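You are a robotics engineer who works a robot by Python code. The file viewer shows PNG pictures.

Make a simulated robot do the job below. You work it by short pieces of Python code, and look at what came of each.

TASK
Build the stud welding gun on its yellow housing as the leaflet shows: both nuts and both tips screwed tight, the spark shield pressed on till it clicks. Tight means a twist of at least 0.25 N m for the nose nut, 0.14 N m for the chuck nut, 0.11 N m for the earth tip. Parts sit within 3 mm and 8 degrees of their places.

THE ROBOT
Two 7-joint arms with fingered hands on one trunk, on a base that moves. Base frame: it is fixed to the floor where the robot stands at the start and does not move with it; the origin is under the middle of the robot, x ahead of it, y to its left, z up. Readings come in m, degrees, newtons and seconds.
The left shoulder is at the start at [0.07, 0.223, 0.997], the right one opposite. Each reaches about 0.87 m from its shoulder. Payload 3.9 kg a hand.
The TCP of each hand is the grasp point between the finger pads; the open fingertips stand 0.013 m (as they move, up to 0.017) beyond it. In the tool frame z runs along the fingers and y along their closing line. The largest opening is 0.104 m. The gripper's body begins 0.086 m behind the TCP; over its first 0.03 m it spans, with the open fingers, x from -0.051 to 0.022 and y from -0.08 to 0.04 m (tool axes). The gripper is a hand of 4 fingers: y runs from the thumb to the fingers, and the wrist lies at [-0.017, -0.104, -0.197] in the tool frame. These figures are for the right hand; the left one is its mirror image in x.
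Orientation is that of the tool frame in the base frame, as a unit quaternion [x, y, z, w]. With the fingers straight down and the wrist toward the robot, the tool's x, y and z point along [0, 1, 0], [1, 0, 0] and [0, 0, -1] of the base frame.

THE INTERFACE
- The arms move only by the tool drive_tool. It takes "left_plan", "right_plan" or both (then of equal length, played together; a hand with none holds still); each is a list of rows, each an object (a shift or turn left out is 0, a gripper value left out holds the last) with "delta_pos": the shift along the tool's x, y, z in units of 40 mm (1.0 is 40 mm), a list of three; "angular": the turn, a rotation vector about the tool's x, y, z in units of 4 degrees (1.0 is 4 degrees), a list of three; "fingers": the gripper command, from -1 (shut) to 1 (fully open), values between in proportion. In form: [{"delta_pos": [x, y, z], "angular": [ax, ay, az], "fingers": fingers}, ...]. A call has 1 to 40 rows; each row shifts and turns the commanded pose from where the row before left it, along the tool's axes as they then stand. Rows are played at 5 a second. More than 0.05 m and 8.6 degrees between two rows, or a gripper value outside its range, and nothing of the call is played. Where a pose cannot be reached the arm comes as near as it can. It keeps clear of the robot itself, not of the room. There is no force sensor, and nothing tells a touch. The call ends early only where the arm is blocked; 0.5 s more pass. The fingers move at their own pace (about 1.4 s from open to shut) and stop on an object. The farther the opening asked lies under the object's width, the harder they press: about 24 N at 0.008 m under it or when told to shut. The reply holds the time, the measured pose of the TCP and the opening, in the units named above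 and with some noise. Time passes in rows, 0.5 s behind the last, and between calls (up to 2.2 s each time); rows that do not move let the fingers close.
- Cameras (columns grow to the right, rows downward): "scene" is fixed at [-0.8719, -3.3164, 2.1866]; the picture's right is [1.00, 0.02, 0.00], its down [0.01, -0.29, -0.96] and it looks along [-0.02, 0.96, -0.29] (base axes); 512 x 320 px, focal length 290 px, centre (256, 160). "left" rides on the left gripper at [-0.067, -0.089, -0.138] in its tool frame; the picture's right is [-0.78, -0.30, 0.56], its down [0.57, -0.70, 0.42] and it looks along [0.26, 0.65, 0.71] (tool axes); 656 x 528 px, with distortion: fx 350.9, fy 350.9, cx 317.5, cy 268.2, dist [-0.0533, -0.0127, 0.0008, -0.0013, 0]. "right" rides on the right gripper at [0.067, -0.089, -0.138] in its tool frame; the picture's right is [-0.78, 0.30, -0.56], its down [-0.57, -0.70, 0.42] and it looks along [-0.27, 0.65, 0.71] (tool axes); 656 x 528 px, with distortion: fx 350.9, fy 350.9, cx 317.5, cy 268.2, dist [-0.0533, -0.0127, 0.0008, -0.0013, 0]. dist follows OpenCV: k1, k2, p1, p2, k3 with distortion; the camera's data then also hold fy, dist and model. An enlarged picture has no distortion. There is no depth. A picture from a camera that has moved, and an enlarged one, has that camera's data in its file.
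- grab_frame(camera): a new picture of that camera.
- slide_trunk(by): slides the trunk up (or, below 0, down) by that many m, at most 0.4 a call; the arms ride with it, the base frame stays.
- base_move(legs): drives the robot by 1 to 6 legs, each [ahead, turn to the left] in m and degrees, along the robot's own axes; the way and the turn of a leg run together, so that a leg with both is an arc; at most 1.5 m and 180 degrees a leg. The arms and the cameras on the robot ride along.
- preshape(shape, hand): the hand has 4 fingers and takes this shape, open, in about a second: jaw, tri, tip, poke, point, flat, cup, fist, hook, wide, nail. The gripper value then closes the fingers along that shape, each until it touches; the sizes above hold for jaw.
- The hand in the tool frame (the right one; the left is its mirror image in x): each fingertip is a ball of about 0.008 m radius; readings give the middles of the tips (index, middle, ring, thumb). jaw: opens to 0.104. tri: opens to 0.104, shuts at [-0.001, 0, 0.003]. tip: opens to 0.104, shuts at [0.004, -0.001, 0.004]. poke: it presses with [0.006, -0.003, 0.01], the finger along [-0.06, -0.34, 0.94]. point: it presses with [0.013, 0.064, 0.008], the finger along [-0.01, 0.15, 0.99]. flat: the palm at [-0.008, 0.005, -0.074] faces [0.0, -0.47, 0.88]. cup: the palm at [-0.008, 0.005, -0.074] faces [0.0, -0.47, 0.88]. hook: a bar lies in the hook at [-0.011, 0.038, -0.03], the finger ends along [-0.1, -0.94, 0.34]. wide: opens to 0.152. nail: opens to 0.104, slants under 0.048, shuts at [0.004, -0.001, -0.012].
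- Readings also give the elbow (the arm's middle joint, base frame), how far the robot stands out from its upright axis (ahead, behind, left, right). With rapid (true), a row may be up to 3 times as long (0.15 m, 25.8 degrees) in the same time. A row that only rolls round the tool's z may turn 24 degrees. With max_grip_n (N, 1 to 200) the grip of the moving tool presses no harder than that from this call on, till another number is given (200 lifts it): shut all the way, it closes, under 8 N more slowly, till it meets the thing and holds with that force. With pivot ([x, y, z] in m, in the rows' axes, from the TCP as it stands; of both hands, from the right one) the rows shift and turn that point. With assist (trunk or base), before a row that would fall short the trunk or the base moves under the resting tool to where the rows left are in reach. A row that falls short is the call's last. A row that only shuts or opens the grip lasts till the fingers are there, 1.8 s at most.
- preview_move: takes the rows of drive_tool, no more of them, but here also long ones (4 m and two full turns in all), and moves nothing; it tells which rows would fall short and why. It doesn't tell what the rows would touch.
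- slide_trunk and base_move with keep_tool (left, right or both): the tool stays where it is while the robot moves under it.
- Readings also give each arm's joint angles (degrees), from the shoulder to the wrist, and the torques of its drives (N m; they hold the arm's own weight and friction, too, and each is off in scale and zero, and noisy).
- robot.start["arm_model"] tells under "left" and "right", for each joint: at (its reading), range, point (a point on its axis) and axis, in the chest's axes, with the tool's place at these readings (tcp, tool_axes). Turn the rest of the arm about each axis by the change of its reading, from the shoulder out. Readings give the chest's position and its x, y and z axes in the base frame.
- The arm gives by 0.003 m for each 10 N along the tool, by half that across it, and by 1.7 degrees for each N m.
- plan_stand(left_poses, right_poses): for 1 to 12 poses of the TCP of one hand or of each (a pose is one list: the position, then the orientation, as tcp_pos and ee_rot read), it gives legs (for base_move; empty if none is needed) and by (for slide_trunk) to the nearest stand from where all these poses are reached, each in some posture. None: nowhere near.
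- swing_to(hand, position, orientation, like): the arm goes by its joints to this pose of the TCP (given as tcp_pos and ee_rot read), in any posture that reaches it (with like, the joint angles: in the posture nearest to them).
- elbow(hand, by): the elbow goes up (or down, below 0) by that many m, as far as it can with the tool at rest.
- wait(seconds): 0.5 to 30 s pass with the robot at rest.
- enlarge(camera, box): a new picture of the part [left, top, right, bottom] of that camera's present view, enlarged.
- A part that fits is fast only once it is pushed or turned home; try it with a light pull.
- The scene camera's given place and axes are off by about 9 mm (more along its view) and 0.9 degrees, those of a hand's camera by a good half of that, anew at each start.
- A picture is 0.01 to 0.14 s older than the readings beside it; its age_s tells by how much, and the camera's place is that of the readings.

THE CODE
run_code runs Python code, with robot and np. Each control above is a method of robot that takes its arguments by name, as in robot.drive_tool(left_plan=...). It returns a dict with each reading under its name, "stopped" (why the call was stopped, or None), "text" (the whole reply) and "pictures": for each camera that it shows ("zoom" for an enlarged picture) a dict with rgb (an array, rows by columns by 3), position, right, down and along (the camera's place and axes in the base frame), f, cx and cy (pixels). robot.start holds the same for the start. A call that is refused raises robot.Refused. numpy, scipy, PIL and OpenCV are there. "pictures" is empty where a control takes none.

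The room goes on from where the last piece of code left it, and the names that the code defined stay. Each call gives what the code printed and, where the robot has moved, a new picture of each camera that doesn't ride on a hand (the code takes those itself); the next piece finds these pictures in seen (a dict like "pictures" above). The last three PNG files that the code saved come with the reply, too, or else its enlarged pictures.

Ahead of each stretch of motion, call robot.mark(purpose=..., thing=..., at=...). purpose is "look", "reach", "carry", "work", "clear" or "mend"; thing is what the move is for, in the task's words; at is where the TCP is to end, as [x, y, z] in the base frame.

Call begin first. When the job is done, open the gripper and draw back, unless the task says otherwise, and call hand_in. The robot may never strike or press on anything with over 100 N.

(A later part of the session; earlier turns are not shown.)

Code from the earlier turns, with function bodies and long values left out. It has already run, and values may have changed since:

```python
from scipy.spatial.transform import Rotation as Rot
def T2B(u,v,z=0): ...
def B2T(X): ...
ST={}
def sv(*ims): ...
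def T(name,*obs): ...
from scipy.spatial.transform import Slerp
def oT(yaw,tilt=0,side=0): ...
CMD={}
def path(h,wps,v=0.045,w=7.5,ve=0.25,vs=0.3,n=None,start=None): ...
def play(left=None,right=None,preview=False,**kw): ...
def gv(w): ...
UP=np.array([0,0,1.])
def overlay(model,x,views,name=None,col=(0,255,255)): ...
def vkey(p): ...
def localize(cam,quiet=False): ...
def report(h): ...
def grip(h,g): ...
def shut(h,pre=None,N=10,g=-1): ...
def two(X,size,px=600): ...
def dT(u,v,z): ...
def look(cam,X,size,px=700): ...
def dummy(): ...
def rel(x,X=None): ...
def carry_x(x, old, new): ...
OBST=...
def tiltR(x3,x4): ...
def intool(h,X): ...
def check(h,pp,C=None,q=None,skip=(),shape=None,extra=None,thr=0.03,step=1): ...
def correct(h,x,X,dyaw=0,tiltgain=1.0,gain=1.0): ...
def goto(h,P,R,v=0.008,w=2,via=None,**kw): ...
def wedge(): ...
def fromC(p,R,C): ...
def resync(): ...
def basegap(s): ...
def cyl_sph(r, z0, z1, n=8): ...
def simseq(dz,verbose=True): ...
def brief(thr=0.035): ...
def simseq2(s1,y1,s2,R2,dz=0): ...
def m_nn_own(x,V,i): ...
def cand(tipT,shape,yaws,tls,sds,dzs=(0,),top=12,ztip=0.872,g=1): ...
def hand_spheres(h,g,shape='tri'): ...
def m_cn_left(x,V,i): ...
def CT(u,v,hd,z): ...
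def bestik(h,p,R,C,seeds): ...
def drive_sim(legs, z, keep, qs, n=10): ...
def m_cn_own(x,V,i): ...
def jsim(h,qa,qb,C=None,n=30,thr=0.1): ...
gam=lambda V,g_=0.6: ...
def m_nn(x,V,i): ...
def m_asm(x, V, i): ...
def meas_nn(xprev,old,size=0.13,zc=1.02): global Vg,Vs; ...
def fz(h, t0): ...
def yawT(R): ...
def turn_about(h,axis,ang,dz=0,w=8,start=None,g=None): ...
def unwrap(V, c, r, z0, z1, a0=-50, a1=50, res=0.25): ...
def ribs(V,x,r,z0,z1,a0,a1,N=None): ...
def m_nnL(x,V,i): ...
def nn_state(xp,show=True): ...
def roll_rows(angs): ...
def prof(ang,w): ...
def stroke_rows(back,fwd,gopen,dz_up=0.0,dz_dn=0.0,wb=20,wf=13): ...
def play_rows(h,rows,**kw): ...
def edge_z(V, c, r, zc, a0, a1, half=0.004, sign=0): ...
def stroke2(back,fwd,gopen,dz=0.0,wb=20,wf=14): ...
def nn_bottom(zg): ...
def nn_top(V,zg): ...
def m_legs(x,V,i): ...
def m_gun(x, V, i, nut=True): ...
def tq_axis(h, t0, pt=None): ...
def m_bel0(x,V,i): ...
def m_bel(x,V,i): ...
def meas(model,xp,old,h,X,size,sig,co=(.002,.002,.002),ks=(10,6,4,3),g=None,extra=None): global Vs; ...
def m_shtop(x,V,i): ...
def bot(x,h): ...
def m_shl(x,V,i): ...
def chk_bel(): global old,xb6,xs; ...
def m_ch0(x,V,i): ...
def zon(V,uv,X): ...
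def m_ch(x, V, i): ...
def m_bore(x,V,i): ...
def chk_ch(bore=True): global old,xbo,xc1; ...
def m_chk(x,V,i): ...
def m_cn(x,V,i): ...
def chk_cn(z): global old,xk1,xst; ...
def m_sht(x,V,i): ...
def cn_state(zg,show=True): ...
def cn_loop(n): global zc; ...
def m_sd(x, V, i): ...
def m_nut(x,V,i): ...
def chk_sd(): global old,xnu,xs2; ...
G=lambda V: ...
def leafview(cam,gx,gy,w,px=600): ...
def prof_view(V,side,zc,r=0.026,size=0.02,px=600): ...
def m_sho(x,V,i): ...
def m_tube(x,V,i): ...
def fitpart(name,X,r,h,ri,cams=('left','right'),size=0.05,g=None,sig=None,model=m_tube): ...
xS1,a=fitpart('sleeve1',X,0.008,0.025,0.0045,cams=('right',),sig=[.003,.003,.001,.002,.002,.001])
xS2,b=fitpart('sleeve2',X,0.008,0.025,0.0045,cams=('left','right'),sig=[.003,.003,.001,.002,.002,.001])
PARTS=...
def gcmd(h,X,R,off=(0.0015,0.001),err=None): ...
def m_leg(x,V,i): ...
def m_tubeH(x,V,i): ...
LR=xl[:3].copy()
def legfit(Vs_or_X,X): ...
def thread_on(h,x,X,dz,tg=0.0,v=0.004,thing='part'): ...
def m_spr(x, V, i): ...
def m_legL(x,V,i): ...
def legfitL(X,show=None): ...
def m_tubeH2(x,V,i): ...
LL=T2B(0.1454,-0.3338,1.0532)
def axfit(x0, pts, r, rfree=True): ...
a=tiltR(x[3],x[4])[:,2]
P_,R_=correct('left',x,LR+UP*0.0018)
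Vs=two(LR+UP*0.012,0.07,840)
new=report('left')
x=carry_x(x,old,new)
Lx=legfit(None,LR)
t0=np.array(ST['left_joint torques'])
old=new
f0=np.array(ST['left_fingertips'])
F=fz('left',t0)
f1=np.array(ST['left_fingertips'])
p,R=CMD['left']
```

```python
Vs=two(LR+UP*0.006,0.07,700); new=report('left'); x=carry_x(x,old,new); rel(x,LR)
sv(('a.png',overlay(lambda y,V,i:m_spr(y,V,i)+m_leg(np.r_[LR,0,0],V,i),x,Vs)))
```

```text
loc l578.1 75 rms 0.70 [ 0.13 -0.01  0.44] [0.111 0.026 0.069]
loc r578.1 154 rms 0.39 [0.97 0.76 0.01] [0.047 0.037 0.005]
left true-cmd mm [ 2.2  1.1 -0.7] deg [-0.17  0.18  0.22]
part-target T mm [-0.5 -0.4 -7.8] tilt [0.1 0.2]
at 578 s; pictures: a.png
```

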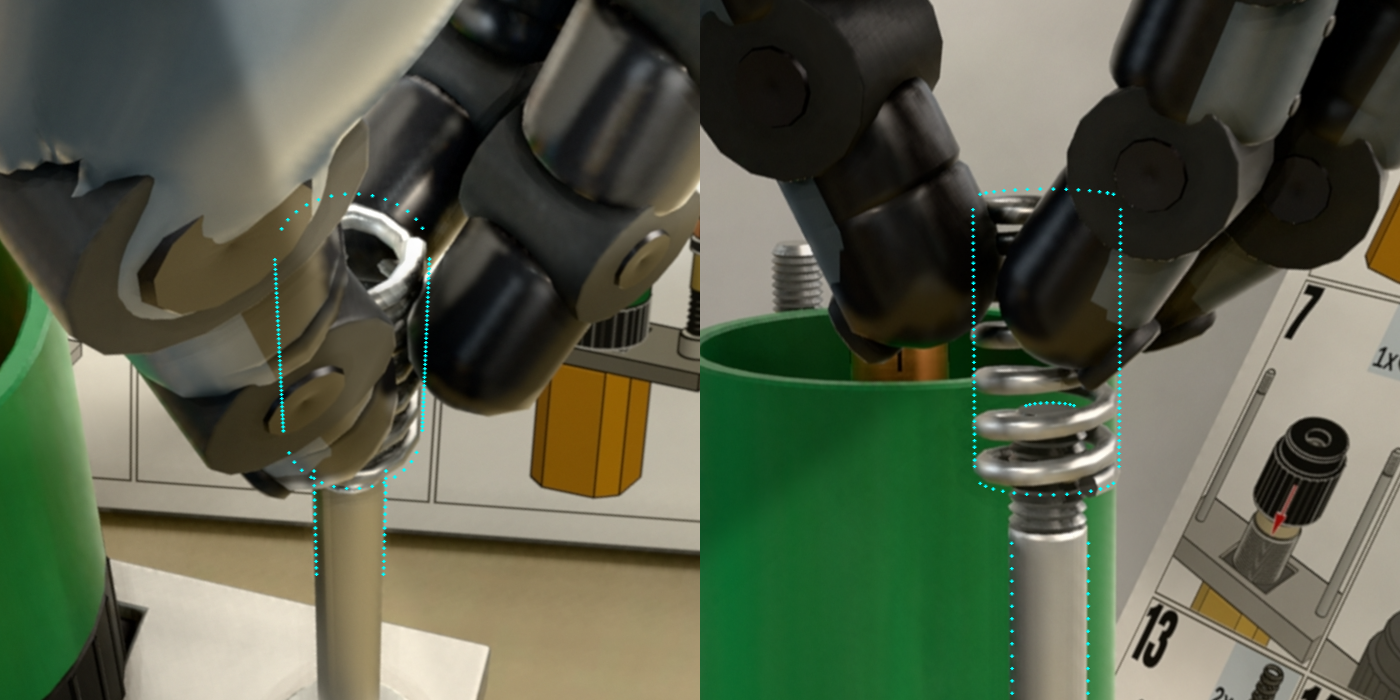

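```python
p,R=CMD['left']; p=p+dT(0.2,0.2,0); e=p*[1,1,0]+UP*1.008
pd=path('left',[(p-UP*0.005,R),(e,R)],v=0.014)
Rg=oT(-50); Pg=gcmd('left',T2B(0.1407,-0.0445,0.8885),Rg,off=(0.001,0.001),err=np.array([0.0025,-0.0005,0.0015]))
g=gv(0.022); g2=gv(0.018)
pb=path('left',[(e+UP*0.066,R),(T2B(0.185,-0.42,1.085),None),(T2B(0.19,-0.31,1.08),None),(T2B(0.16,-0.11,1.0),Rg),(Pg+UP*0.07,Rg),(Pg+UP*0.03,Rg)],v=0.045,start=(e,R))
pb=[(a,b,g if i<6 else g2) for i,(a,b,_) in enumerate(pb)]
check('left',[(Pg,Rg,g2)],skip=('sp2',),thr=None); print(brief(0.02))
check('left',pd[-1:]+pb,thr=None); print(len(pb),brief(0.025)); print([B2T(a).round(3).tolist() for a,_,_ in pb[:7]])
if check.ok and min(v[0] for v in check.res.values())>0.002:
    robot.mark(purpose='carry',thing='small spring',at=list(map(float,e)))
    t0=np.array(ST['left_joint torques']); play(left=pd); print(fz('left',t0),ST['left_fingertips'])
    robot.mark(purpose='clear',thing='small spring',at=list(map(float,e+UP*0.066)))
    play(left=grip('left',g))
    robot.mark(purpose='reach',thing='second small spring',at=list(map(float,pb[-1][0])))
    play(left=pb)
dummy()
```

```text
({'board': (12, 'hand0'), 'sl2': (3, 'hand11'), 'tip2': (1, 'hand0'), 'tip2c': (3, 'hand0')}, True, 55)
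16 ({'legR': (6, 'hand4'), 'nose': (24, 'hand11'), 'chuck': (20, 'hand11'), 'shield': (12, 'hand8'), 'sl2': (20, 'hand11'), 'sp2': (15, 'hand4'), 'tip2c': (22, 'hand0')}, True, 11)
[[0.133, -0.462, 1.021], [0.133, -0.462, 1.049], [0.148, -0.453, 1.08], [0.181, -0.426, 1.085], [0.192, -0.385, 1.084], [0.193, -0.341, 1.082], [0.188, -0.298, 1.079]]
left t 579.8 T [ 0.1347 -0.4625  1.0073] err mm [ 1.2 -0.2 -0.7] deg [-0.22  0.14  0.1 ] open 0.0055 q [42.4, 38.8, -85.6, 117.7, 7.1, -67.7, 69.3] elb [-0.01 -0.06  1.25]
[ 1.6 -0.5 -0.8] [[-0.0073, 0.0052, 0.0031], [0.0107, 0.0095, 0.0045], [0.0302, -0.0042, -0.0646], [-0.001, -0.0122, 0.0019]]
left t 581.2 T [ 0.1348 -0.4627  1.0076] err mm [ 1.3 -0.4 -0.4] deg [-0.27  0.25  0.05] open 0.022 q [42.4, 38.9, -85.6, 117.8, 7.1, -67.7, 69.3] elb [-0.   -0.06  1.25]
left t 585.2 T [ 0.1371 -0.0442  0.9166] err mm [ 0.4  0.  -0.4] deg [ 0.11  0.03 -0.15] open 0.0192 q [29.7, 87.1, -75.1, 102.0, 129.6, -15.4, -68.6] elb [-0.12  0.09  1.4 ]
at 585 s; pictures: scene, n.png
```

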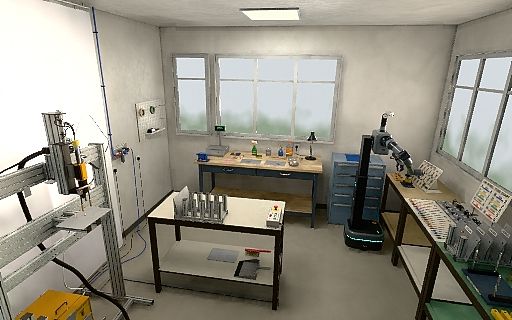

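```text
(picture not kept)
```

```python
localize('left'); localize('right'); new=report('left')
Va=look('right',LR-UP*0.045,0.13,700)
Vb=look('left',T2B(0.135,-0.05,0.88),0.08,800); Vc=look('right',T2B(0.135,-0.05,0.89),0.08,800)
sv(('a.png',np.hstack([Vb['rgb'],Vc['rgb']])),('b.png',overlay(m_leg,np.r_[LR,0,0],[Va])))
```

```text
loc l585.2 179 rms 0.39 [-0.07  0.74 -0.16] [ 0.027 -0.028  0.069]
loc r585.2 150 rms 0.41 [ 0.05  0.91 -0.17] [-0.066 -0.06   0.052]
left true-cmd mm [1.8 1.1 2. ] deg [ 0.16 -0.12  0.06]
at 585 s; pictures: a.png, b.png
```

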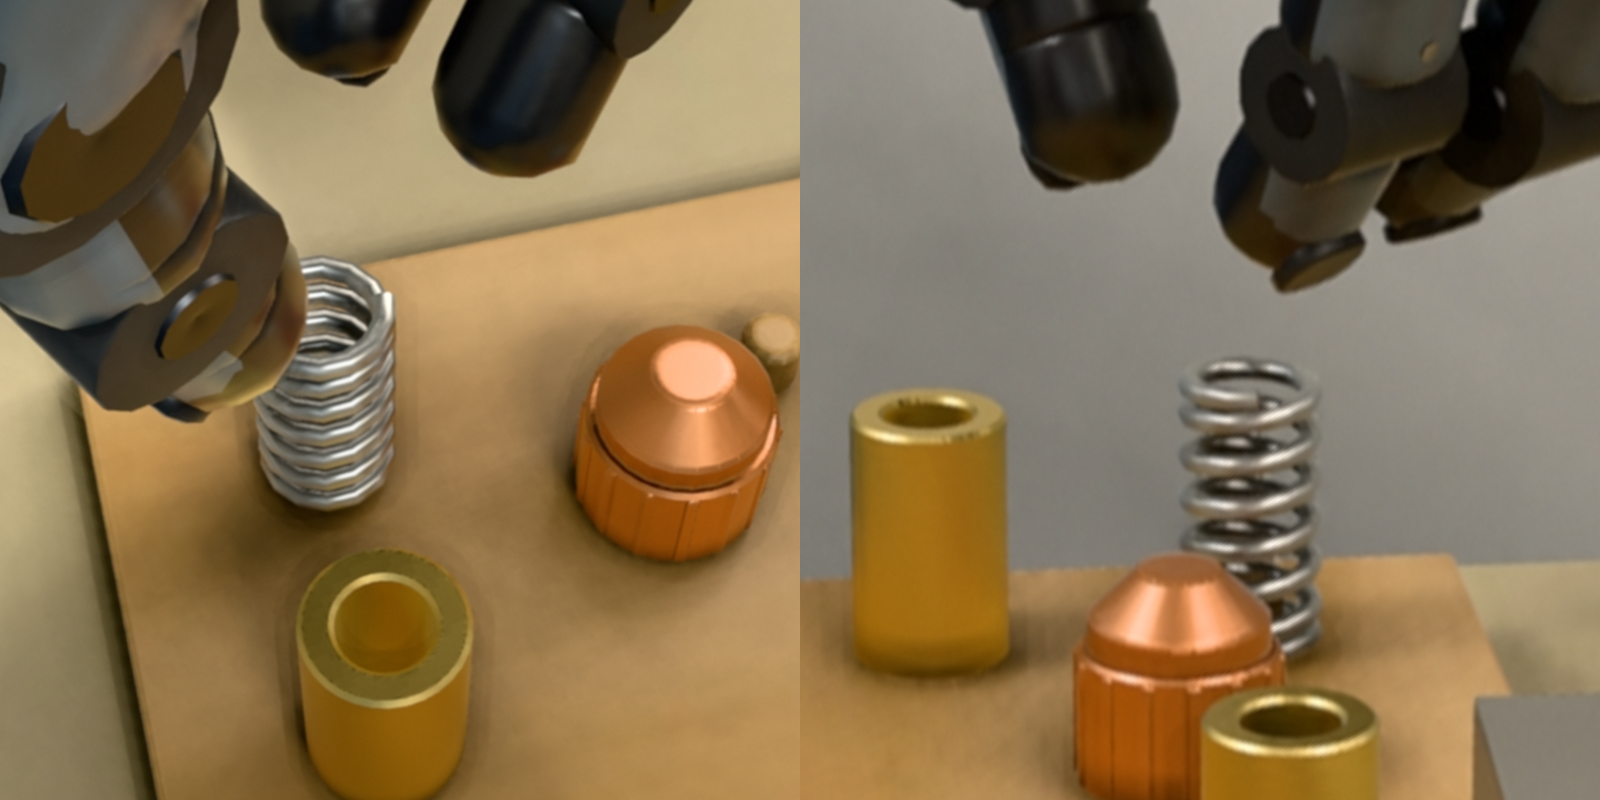

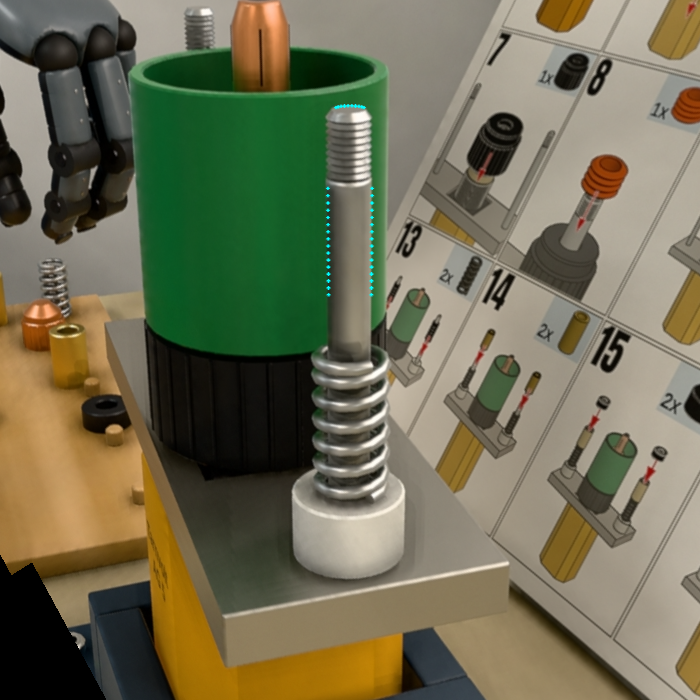

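```python
Xa=T('sp2 top',(Vb,321,312),(Vc,450,381)); xS2,b=fitpart('sleeve2',xS2[:3],0.008,0.025,0.0045,sig=[.003,.003,.001,.0002,.0002,.0002]); XT2=T('tip2',(Vb,695,369),(Vc,378,568))
def dense(pp,h='left',k=4):
    out=[]; p0,R0_=pp[0][0],pp[0][1]
    for p,R,g in pp:
        sl=Slerp([0,1],Rot.from_matrix([R0_,R]))
        for t in np.arange(1,k+1)/k: out.append((p0+(p-p0)*t,sl(t).as_matrix(),g))
        p0,R0_=p,R
    return out
Pg=gcmd('left',Xa*[1,1,0]+UP*0.8888,Rg,off=(0.0015,0.001))
pa=path('left',[(Pg+UP*0.018,Rg,g2),(Pg,Rg,g2)],v=0.015)
Rp=oT(-14); Pp=gcmd('left',LL+UP*(0.0275+0.005),Rp,off=(0.001,0.001),err=np.array([0.003,0.001,-0.001]))
pb=path('left',[(Pg+UP*0.03,Rg),(T2B(0.15,-0.10,1.0),Rg),(T2B(0.17,-0.22,1.07),None),(T2B(0.165,-0.30,1.094),Rp),(Pp+UP*0.006,Rp),(Pp,Rp)],v=0.04,start=(Pg,Rg))
check('left',dense(pa+pb),skip=('sp2','board','table'),extra=cyl_sph(0.0072,0,0.0275),thr=None); print(len(pb),brief(0.02))
play(left=pa+pb,preview=True)
```

```text
sp2 top [1.0103 0.3349 0.8895] T [ 0.141 -0.044  0.89 ] [0. 0.]
fit inliers 0.44 med px 0.20
sleeve2 [ 0.1083 -0.0417  0.8864] [ 8.02 25.05  4.56]
tip2 [0.9934 0.3019 0.883 ] T [ 0.129 -0.079  0.883] [0. 0.]
16 ({'legL': (6, 'part'), 'sl2': (3, 'hand11'), 'tip2': (0, 'hand0'), 'tip2c': (3, 'hand0')}, True, 4)
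21 every row is in reach
left fingertips at the last pose, as now bent (base frame): [[0.979, 0.032, 1.082], [0.986, 0.049, 1.082], [0.972, 0.076, 1.14], [0.95, 0.053, 1.083]]
at 585 s; pictures: scene, 3233_zoom.png, 3235_zoom.png
```

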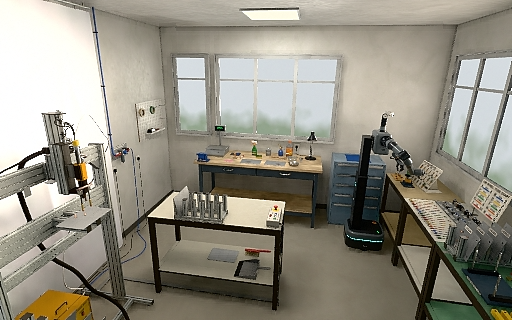

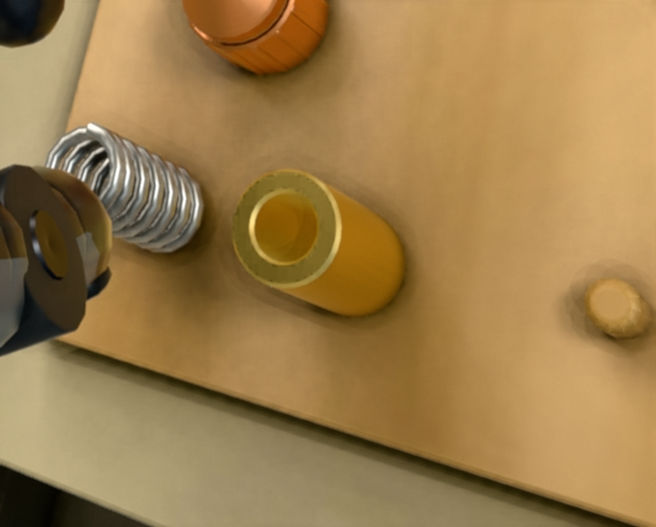

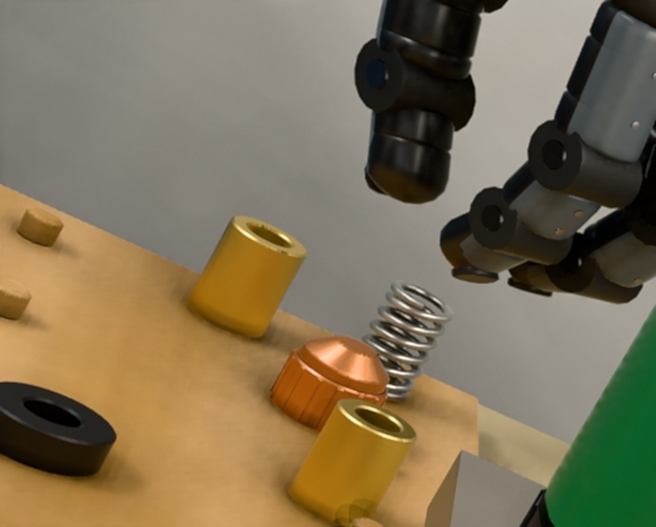

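```python
robot.mark(purpose='reach',thing='second small spring',at=list(map(float,Pg)))
r=shut('left',pa,N=7)
op=ST['left_opening']
if 0.003<op<0.014 and not r.get('stopped'):
    OBST.pop('sp2')
    pb=[(a,b,-1) for a,b,_ in pb]
    robot.mark(purpose='carry',thing='second small spring',at=list(map(float,Pp)))
    play(left=pb); print(ST['left_fingertips'])
dummy()
```

```text
left t 587.6 T [ 0.1395 -0.0455  0.8885] err mm [ 2.  -0.7  1.7] deg [ 0.11  0.03 -0.15] open 0.0082 q [26.6, 81.4, -72.8, 96.0, 129.5, -15.9, -71.4] elb [-0.12  0.08  1.37]
tips [[-7.0, 8.1, 3.3], [10.9, 12.7, 3.7], [30.1, -6.8, -53.4], [-0.8, -13.9, 3.8]]
left t 591.2 T [ 0.1419 -0.3344  1.0871] err mm [0.7 1.5 0.4] deg [-0.16  0.03 -0.41] open 0.0039 q [39.9, 66.7, -76.9, 139.9, 14.0, -70.1, 81.9] elb [-0.05  0.04  1.33]
[[-0.0077, 0.0061, 0.0028], [0.0106, 0.0113, 0.0039], [0.0299, -0.0045, -0.0635], [0.0004, -0.0124, 0.0034]]
at 591 s; pictures: scene, n.png
```

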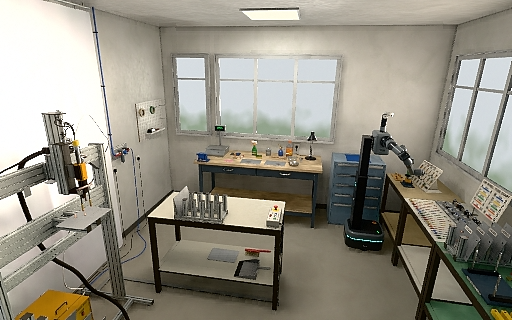

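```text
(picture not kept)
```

```python
Vs=two(LL+UP*0.012,0.07,840); new=report('left')
sv(('a.png',overlay(m_legL,np.r_[LL,0,0],Vs)))
```

```text
loc l591.2 133 rms 0.73 [-0.1  -0.23 -0.34] [ 0.038 -0.06   0.042]
loc r591.2 150 rms 0.36 [-0.05  0.85 -0.11] [-0.055 -0.065  0.052]
left true-cmd mm [0.2 2.  0.6] deg [-0.19  0.01 -0.31]
at 591 s; pictures: a.png
```

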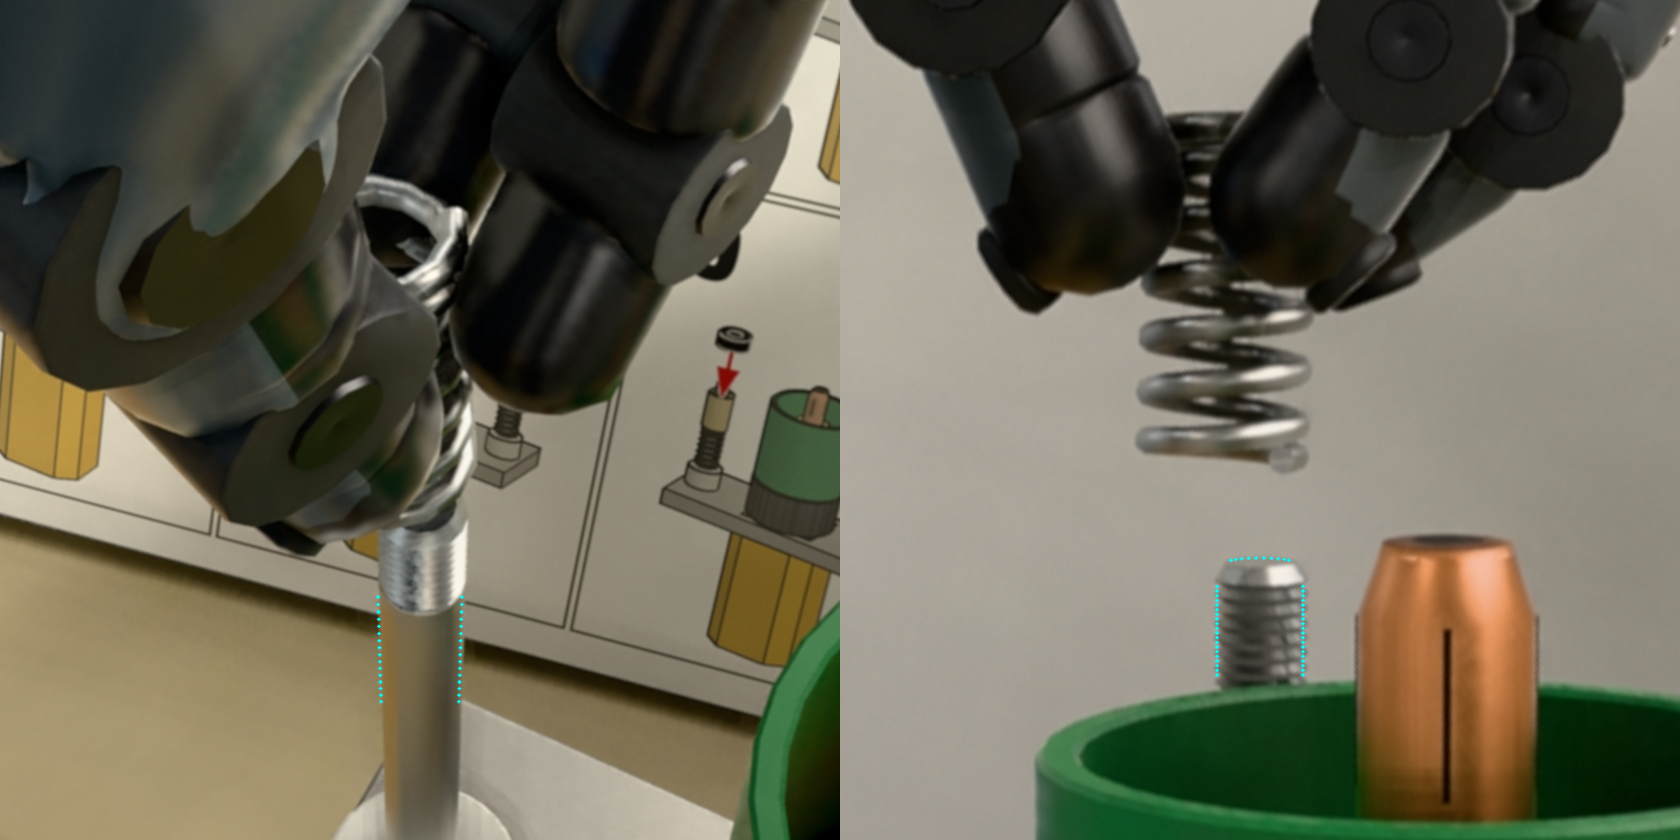

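```python
zb=zon(Vs[1],(382,466),LL+dT(-2.5,1,0)); print(zb)
x=axfit(np.r_[LL[:2],zb,0,0],[(Vs[0],468,228,1),(Vs[0],475,450,1),(Vs[1],299,278,-1),(Vs[1],295,440,-1),(Vs[1],473,316,1),(Vs[1],469,425,1)],0.0072)
x=np.r_[x,0.030]; Lx=LL+dT(0,-0.25,0); rel(x,Lx); print('in tool',(intool('left',x[:3])*1000).round(1))
sv(('a.png',overlay(lambda y,V,i:m_spr(y,V,i)+m_legL(np.r_[Lx,0,0],V,i),x,Vs)))
P_,R_=correct('left',x,Lx+UP*0.0018); print((B2T(P_)-B2T(CMD['left'][0]))*1000)
check('left',[(P_,R_,gv(0.005))],thr=None); print(brief(0.02))
for z in (1.03,1.015,1.005):
    check('left',[(P_*[1,1,0]+UP*z,R_,gv(0.022))],thr=None); print(z,brief(0.015))
```

```text
1.0612592263103995
res mm [-0.03  0.03  0.02 -0.03  0.07 -0.06] r 7.27
part-target T mm [-2.8  1.8  8.1] tilt [2.2 3.2]
in tool [ 2.   0.8 26. ]
[ 1.85473418 -3.27426689 -6.4614578 ]
({'legL': (15, 'hand11')}, True, 6)
1.03 ({'legL': (8, 'hand11'), 'shield': (8, 'hand1')}, True, 13)
1.015 ({'legL': (8, 'hand11'), 'nose': (10, 'hand0'), 'shield': (8, 'hand1')}, True, 16)
1.005 ({'legL': (8, 'hand11'), 'nose': (9, 'hand0'), 'shield': (8, 'hand2')}, True, 17)
at 591 s; pictures: a.png
```

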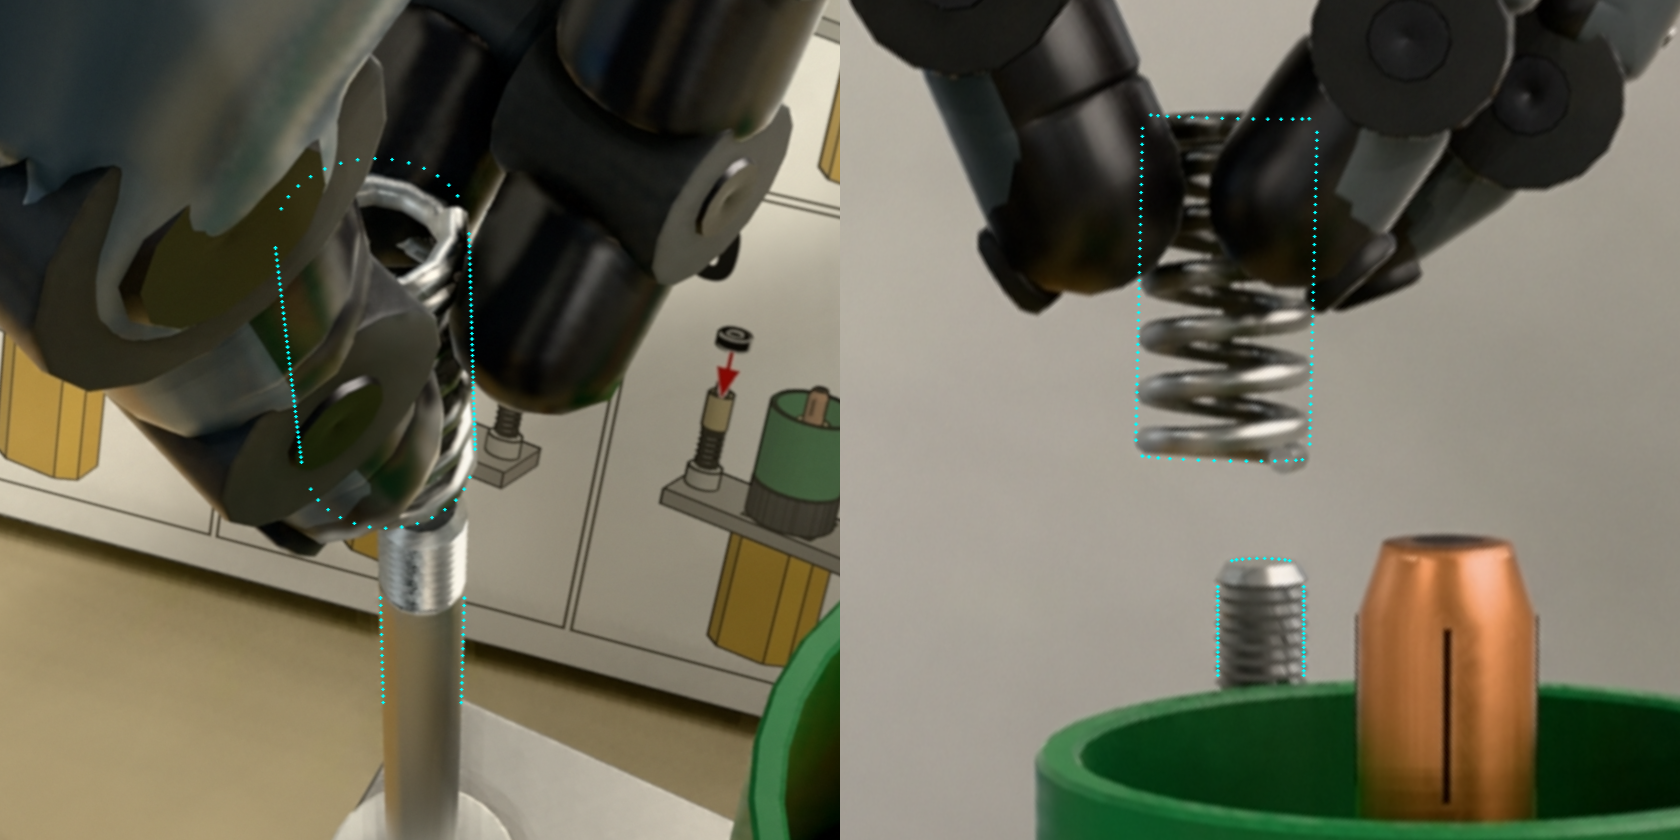

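```python
LL=Lx.copy()
P_,R_=correct('left',x,LL+UP*0.0022,dyaw=5)
robot.mark(purpose='carry',thing='second small spring',at=list(map(float,P_)))
goto('left',P_,R_); old=new; print(ST['left_fingertips']); dummy()
```

```text
left t 592.4 T [ 0.1443 -0.3396  1.0798] err mm [ 0.7 -0.3 -0.8] deg [ 0.05  0.12 -0.16] open 0.0039 q [40.4, 60.5, -78.9, 137.5, 9.9, -79.8, 85.5] elb [-0.04  0.02  1.31]
[[-0.0077, 0.0061, 0.0028], [0.0106, 0.0113, 0.0039], [0.0299, -0.0045, -0.0635], [0.0004, -0.0124, 0.0034]]
at 592 s; pictures: scene, n.png
```

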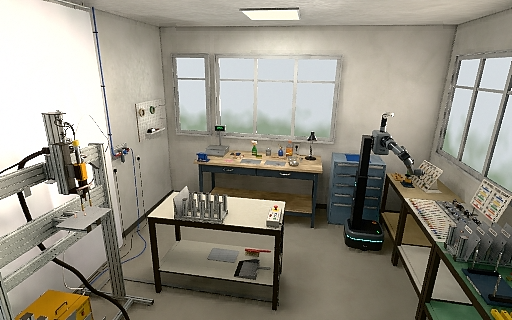

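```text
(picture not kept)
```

```python
Vs=two(LL+UP*0.012,0.07,840); new=report('left'); x=carry_x(x,old,new); rel(x,LL)
sv(('a.png',overlay(lambda y,V,i:m_spr(y,V,i)+m_legL(np.r_[LL,0,0],V,i),x,Vs)))
```

```text
loc l592.4 132 rms 0.75 [ 0.39 -0.12  0.77] [ 0.    -0.055  0.043]
loc r592.4 158 rms 0.43 [ 0.01  0.81 -0.12] [-0.056 -0.063  0.053]
left true-cmd mm [ 0.8  1.1 -0.4] deg [ 0.02 -0.03  0.  ]
part-target T mm [ 0.7 -0.7  1.3] tilt [-0.  -0.2]
at 592 s; pictures: a.png
```

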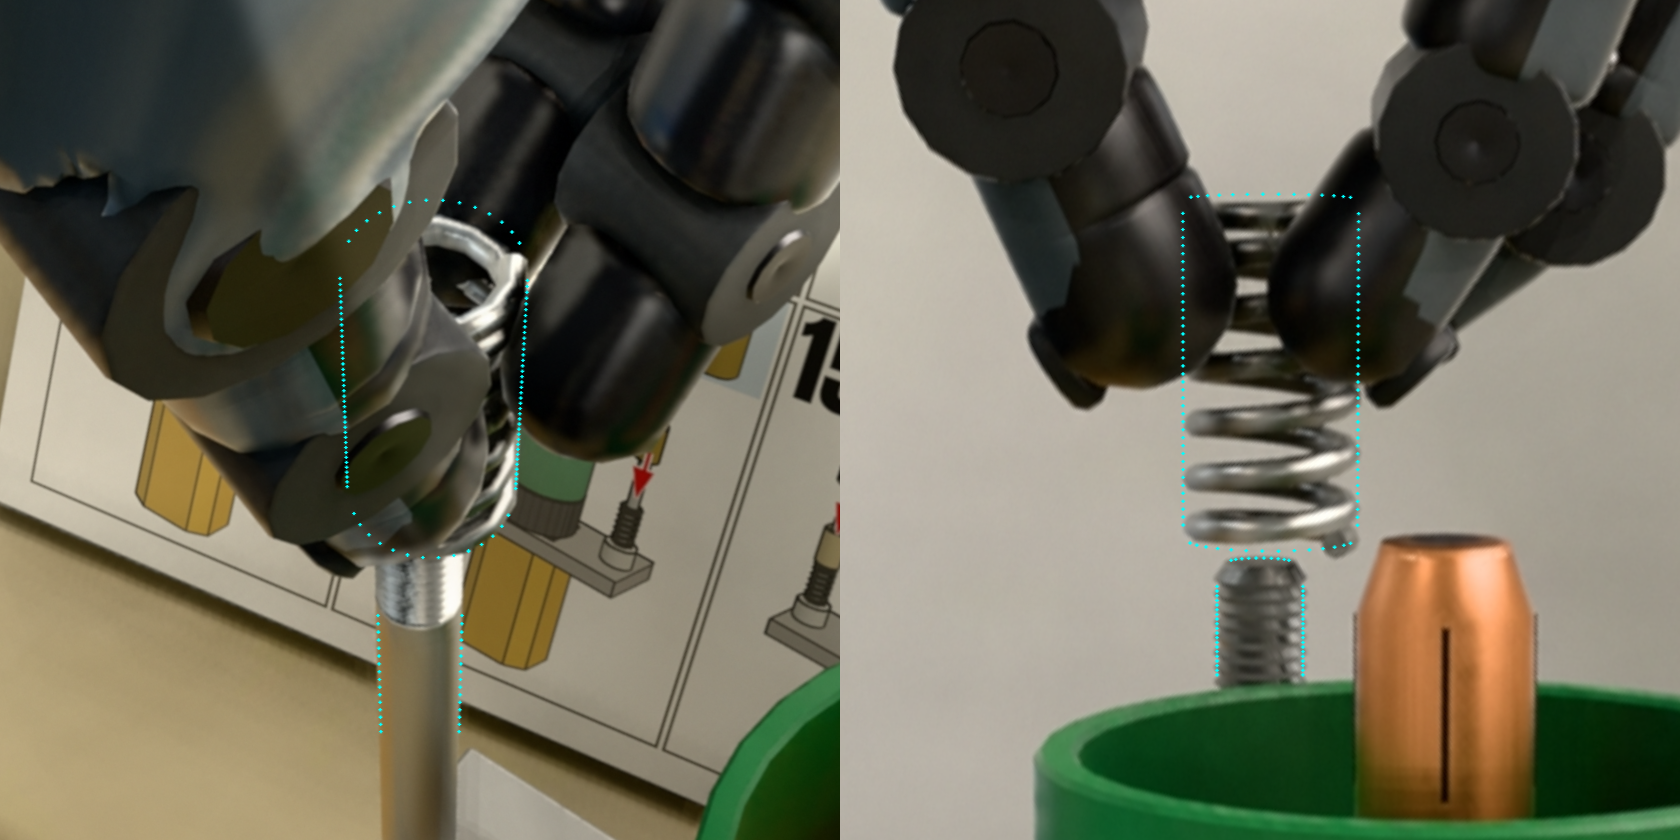

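```python
t0=np.array(ST['left_joint torques']); old=new; f0=np.array(ST['left_fingertips'])
thread_on('left',x,LL,0.009,thing='second small spring'); F=fz('left',t0); f1=np.array(ST['left_fingertips']); print(F,(f1-f0).round(4).tolist())
for nm in ('sl1','sl2'):
  u,v=PARTS[nm][:2]
  for yaw in (0,-10,-20,-30,-40,-50):
    pp=[(gcmd('left',T2B(u,v,0.8835),oT(yaw),err=np.zeros(3)),oT(yaw),gv(0.02))]; check('left',pp,skip=(nm,'board','table'),thr=None); print(nm,yaw,brief(0.02))
dummy()
```

```text
left t 593.7 T [ 0.1443 -0.3382  1.0709] err mm [ 1.5  0.3 -0.7] deg [ 0.12  0.03 -0.16] open 0.0056 q [39.7, 59.9, -79.6, 136.2, 8.7, -79.0, 85.6] elb [-0.04  0.02  1.3 ]
[ 1.1  0.  -0.2] [[0.0, 0.0, 0.0], [0.0, 0.0, 0.0], [0.0, 0.0, 0.0], [0.0, 0.0, 0.0]]
sl1 0 ({'peg5': (17, 'hand4'), 'peg7': (7, 'hand0')}, True, 38)
sl1 -10 ({'ring2': (17, 'hand0'), 'peg5': (20, 'hand4'), 'peg7': (5, 'hand0')}, True, 40)
sl1 -20 ({'ring2': (14, 'hand0'), 'peg7': (4, 'hand0')}, True, 43)
sl1 -30 ({'ring2': (11, 'hand0'), 'peg7': (3, 'hand0')}, True, 45)
sl1 -40 ({'ring2': (10, 'hand0'), 'tip2': (17, 'hand11'), 'peg7': (3, 'hand0')}, True, 47)
sl1 -50 ({'ring2': (9, 'hand0'), 'tip2': (14, 'hand11'), 'peg5': (17, 'hand11'), 'peg7': (3, 'hand0'), 'tip2c': (17, 'hand12')}, True, 49)
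sl2 0 ({'tip2': (7, 'hand0'), 'tip2c': (11, 'hand0')}, True, 43)
sl2 -10 ({'tip2': (4, 'hand0'), 'tip2c': (8, 'hand0')}, True, 48)
sl2 -20 ({'tip2': (2, 'hand0'), 'tip2c': (6, 'hand0')}, True, 52)
sl2 -30 ({'tip2': (2, 'hand0'), 'tip2c': (6, 'hand0')}, True, 53)
sl2 -40 ({'tip2': (3, 'hand0'), 'tip2c': (7, 'hand0')}, True, 55)
sl2 -50 ({'tip2': (5, 'hand0'), 'tip2c': (8, 'hand1')}, True, 57)
at 594 s; pictures: scene, n.png
```

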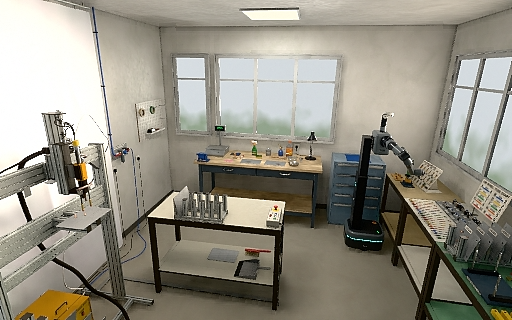

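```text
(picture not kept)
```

```python
Vs=two(LL+UP*0.006,0.07,700); new=report('left'); x=carry_x(x,old,new); rel(x,LL)
sv(('a.png',overlay(lambda y,V,i:m_spr(y,V,i)+m_legL(np.r_[LL,0,0],V,i),x,Vs)))
```

```text
loc l593.7 131 rms 0.70 [-0.06  0.39 -0.03] [ 0.001 -0.015  0.009]
loc r593.7 156 rms 0.45 [-0.02  0.91 -0.07] [-0.064 -0.061  0.043]
left true-cmd mm [ 1.6  0.3 -0.3] deg [ 0.06 -0.04 -0.01]
part-target T mm [ 0.9 -0.7 -7.7] tilt [-0.  -0.2]
at 594 s; pictures: a.png
```

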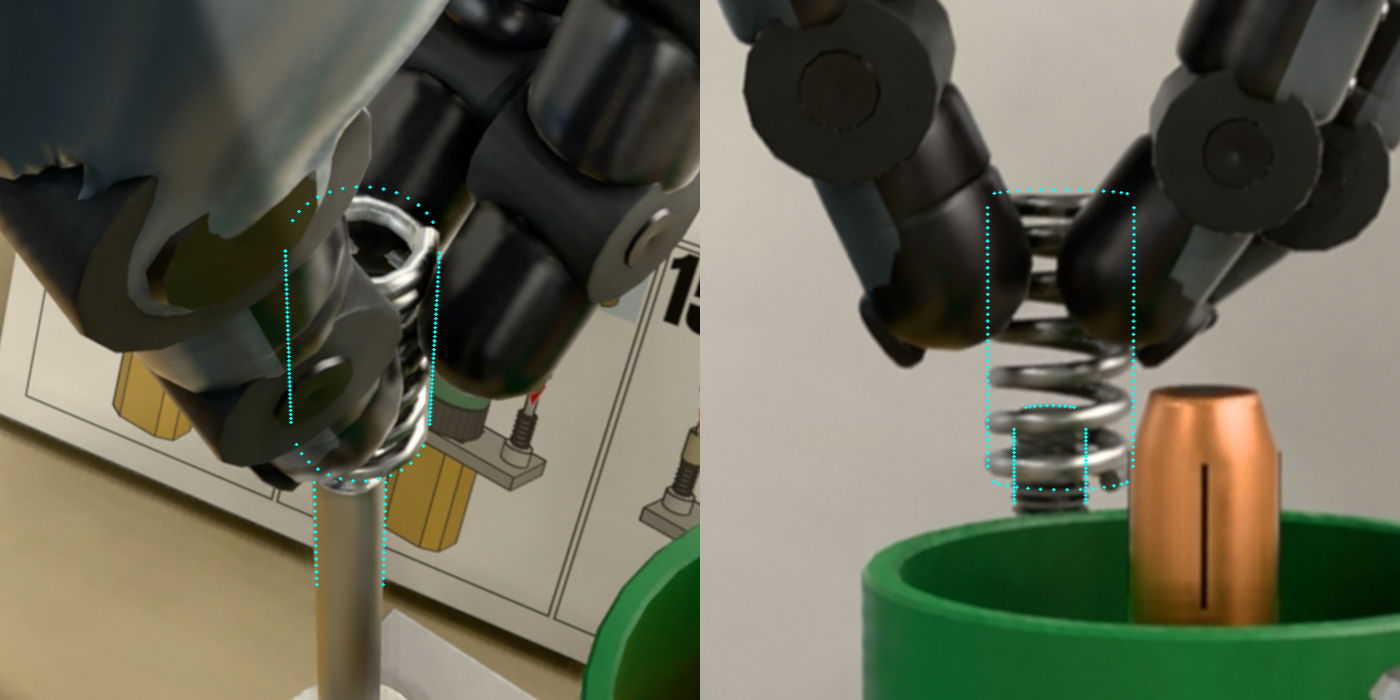

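```python
p,R=CMD['left']; p=p+dT(-0.6,0.5,0); e=p*[1,1,0]+UP*1.0065
pd=path('left',[(p-UP*0.005,R),(e,R)],v=0.014)
Rg=oT(-22); Pg=gcmd('left',xS1[:3]*[1,1,0]+UP*0.8835,Rg,off=(0.0015,0.0005),err=np.array([0.002,0.0,0.001]))
g=gv(0.022); g2=gv(0.022)
pb=path('left',[(e*[1,1,0]+UP*1.06,R),(e*[1,1,0]+UP*1.078+dT(1,6,0),R),(T2B(0.15,-0.26,1.07),None),(T2B(0.137,-0.15,0.98),Rg),(Pg+UP*0.05,Rg),(Pg+UP*0.02,Rg),(Pg,Rg)],v=0.036,start=(e,R),ve=0.15)
pb=[(a,b,g) for i,(a,b,_) in enumerate(pb)]
check('left',dense(pd[-1:]+pb),skip=('sl1',),thr=None); print(len(pb),brief(0.025)); print([B2T(a).round(3).tolist() for a,_,_ in pb])
if check.ok and min(v[0] for v in check.res.values())>0.002:
    robot.mark(purpose='carry',thing='second small spring',at=list(map(float,e)))
    t0=np.array(ST['left_joint torques']); play(left=pd); print(fz('left',t0),ST['left_fingertips'])
    robot.mark(purpose='clear',thing='second small spring',at=list(map(float,e+UP*0.066)))
    play(left=grip('left',g))
    robot.mark(purpose='reach',thing='brass sleeve',at=list(map(float,pb[-1][0])))
    play(left=pb)
dummy()
```

```text
14 ({'table': (18, 'hand0'), 'cabinet': (25, 'wrist'), 'thread': (22, 'hand0'), 'board': (8, 'hand0'), 'bush2': (21, 'hand0'), 'legL': (6, 'hand4'), 'nose': (11, 'hand0'), 'bel': (24, 'hand0'), 'cn': (24, 'hand1'), 'shield': (11, 'hand1'), 'ring1': (25, 'hand11'), 'ring2': (12, 'hand0'), 'tip2': (24, 'hand11'), 'peg5': (24, 'hand4'), 'peg7': (2, 'hand0')}, True, 4)
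[[0.142, -0.338, 1.017], [0.142, -0.338, 1.04], [0.143, -0.335, 1.074], [0.148, -0.303, 1.076], [0.15, -0.268, 1.071], [0.148, -0.235, 1.061], [0.144, -0.206, 1.042], [0.141, -0.18, 1.018], [0.138, -0.158, 0.991], [0.134, -0.138, 0.962], [0.131, -0.128, 0.93], [0.131, -0.128, 0.904], [0.131, -0.128, 0.888], [0.131, -0.128, 0.882]]
left t 595.7 T [ 0.1444 -0.3382  1.0051] err mm [ 2.1 -0.3 -1.4] deg [ 0.12  0.03 -0.16] open 0.0059 q [36.5, 56.1, -84.9, 126.6, 0.7, -72.6, 88.9] elb [-0.05  0.01  1.28]
[-0.2  0.5  0.8] [[-0.0077, 0.0061, 0.0028], [0.0106, 0.0113, 0.0039], [0.0299, -0.0045, -0.0635], [0.0004, -0.0124, 0.0034]]
left t 597.1 T [ 0.1444 -0.3382  1.0051] err mm [ 2.1 -0.3 -1.4] deg [ 0.12  0.03 -0.16] open 0.0214 q [36.5, 56.1, -84.9, 126.6, 0.7, -72.6, 88.9] elb [-0.05  0.01  1.28]
left t 600.4 T [ 0.133  -0.1273  0.8819] err mm [ 2.6  0.4 -0.6] deg [ 0.2   0.11 -0.08] open 0.022 q [9.8, 74.4, -69.5, 101.0, -20.5, -15.6, 89.4] elb [-0.16  0.08  1.32]
at 600 s; pictures: scene, n.png
```

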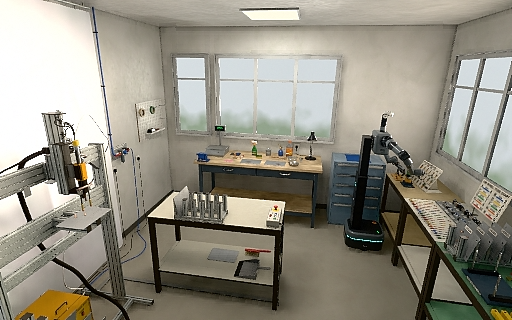

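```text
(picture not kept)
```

```python
Vs=two(xS1[:3]-UP*0.01,0.07,700); new=report('left'); print('in tool',(intool('left',xS1[:3])*1000).round(1))
sv(('a.png',overlay(m_tube,xS1,Vs)))
```

```text
loc l600.4 83 rms 0.41 [0.5  0.02 0.55] [-0.004 -0.126  0.111]
loc r600.4 149 rms 0.41 [ 0.02  0.91 -0.08] [-0.066 -0.059  0.055]
left true-cmd mm [3.  0.4 0.2] deg [ 0.13 -0.07  0.02]
in tool [ 0.7 -0.2 -3.4]
at 600 s; pictures: a.png
```

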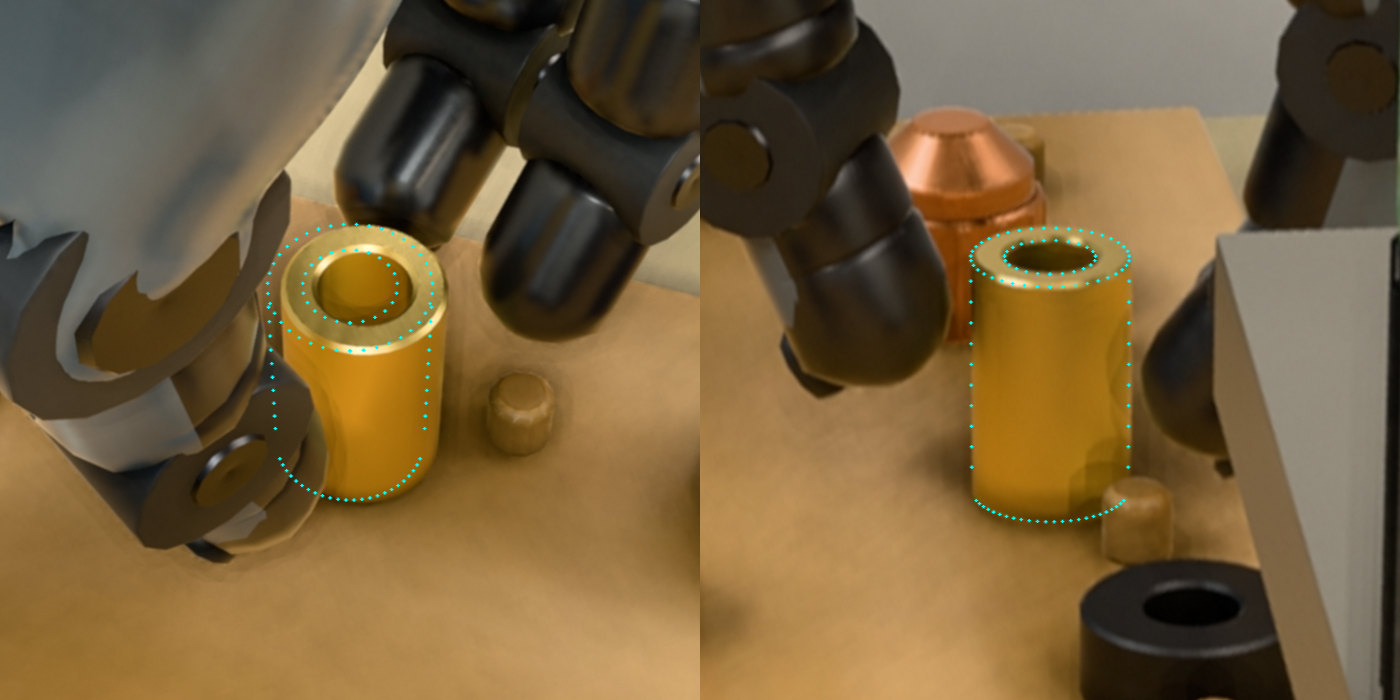

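```python
Pg=CMD['left'][0]+dT(-0.3,-1.6,0.5)
robot.mark(purpose='reach',thing='brass sleeve',at=list(map(float,Pg)))
r=shut('left',[(Pg,Rg,gv(0.019))],N=7)
op=ST['left_opening']
Rp=oT(-33); Pp=gcmd('left',LR+UP*(0.022+0.0055),Rp,off=(0.002,0.001),err=np.array([0.003,0.001,0]))
pb=path('left',[(Pg+UP*0.03,Rg),(T2B(0.15,-0.17,1.0),Rg),(T2B(0.18,-0.25,1.07),None),(T2B(0.195,-0.33,1.09),Rp),(T2B(0.19,-0.42,1.095),Rp),(Pp+UP*0.008,Rp),(Pp,Rp)],v=0.04)
check('left',dense(pb),skip=('sl1','board','table'),extra=cyl_sph(0.008,0,0.022),thr=None); print(len(pb),brief(0.02))
if 0.004<op<0.016 and not r.get('stopped') and check.ok and min(v[0] for v in check.res.values())>0.002:
    OBST.pop('sl1')
    robot.mark(purpose='carry',thing='brass sleeve',at=list(map(float,Pp)))
    play(left=pb); print(ST['left_fingertips'])
dummy()
```

```text
left t 601.7 T [ 0.1325 -0.1309  0.8817] err mm [ 2.1 -1.5 -1.3] deg [ 0.2   0.11 -0.08] open 0.0092 q [9.9, 74.3, -69.7, 101.3, -20.5, -16.0, 89.3] elb [-0.16  0.08  1.32]
tips [[-7.2, 7.7, 4.2], [11.0, 13.0, 4.2], [29.5, -6.4, -53.7], [0.5, -15.7, 3.1]]
15 ({'legR': (6, 'part'), 'ring2': (18, 'hand0'), 'peg7': (11, 'part')}, True, 10)
left t 605.3 T [ 0.1335 -0.4594  1.0798] err mm [-0.2  1.1 -0.9] deg [ 0.05 -0.1  -0.35] open 0.0059 q [54.6, 47.4, -86.4, 129.2, 19.2, -67.2, 74.8] elb [ 0.03 -0.04  1.31]
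[[-0.0064, 0.0041, 0.0033], [0.0111, 0.0122, 0.004], [0.0303, -0.0054, -0.0637], [-0.0002, -0.0119, 0.0031]]
at 605 s; pictures: scene, n.png
```

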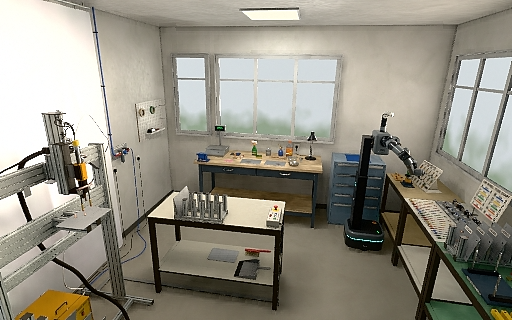

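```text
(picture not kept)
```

```python
Vs=two(LR+UP*0.012,0.07,840); new=report('left')
sv(('a.png',np.hstack([V['rgb'] for V in Vs])))
```

```text
loc l605.3 76 rms 0.70 [0.93 0.46 1.31] [0.04  0.035 0.136]
loc r605.3 149 rms 0.39 [ 0.15  0.8  -0.2 ] [-0.054 -0.059  0.054]
left true-cmd mm [1.  1.8 0.7] deg [ 0.11 -0.15 -0.17]
at 605 s; pictures: a.png
```

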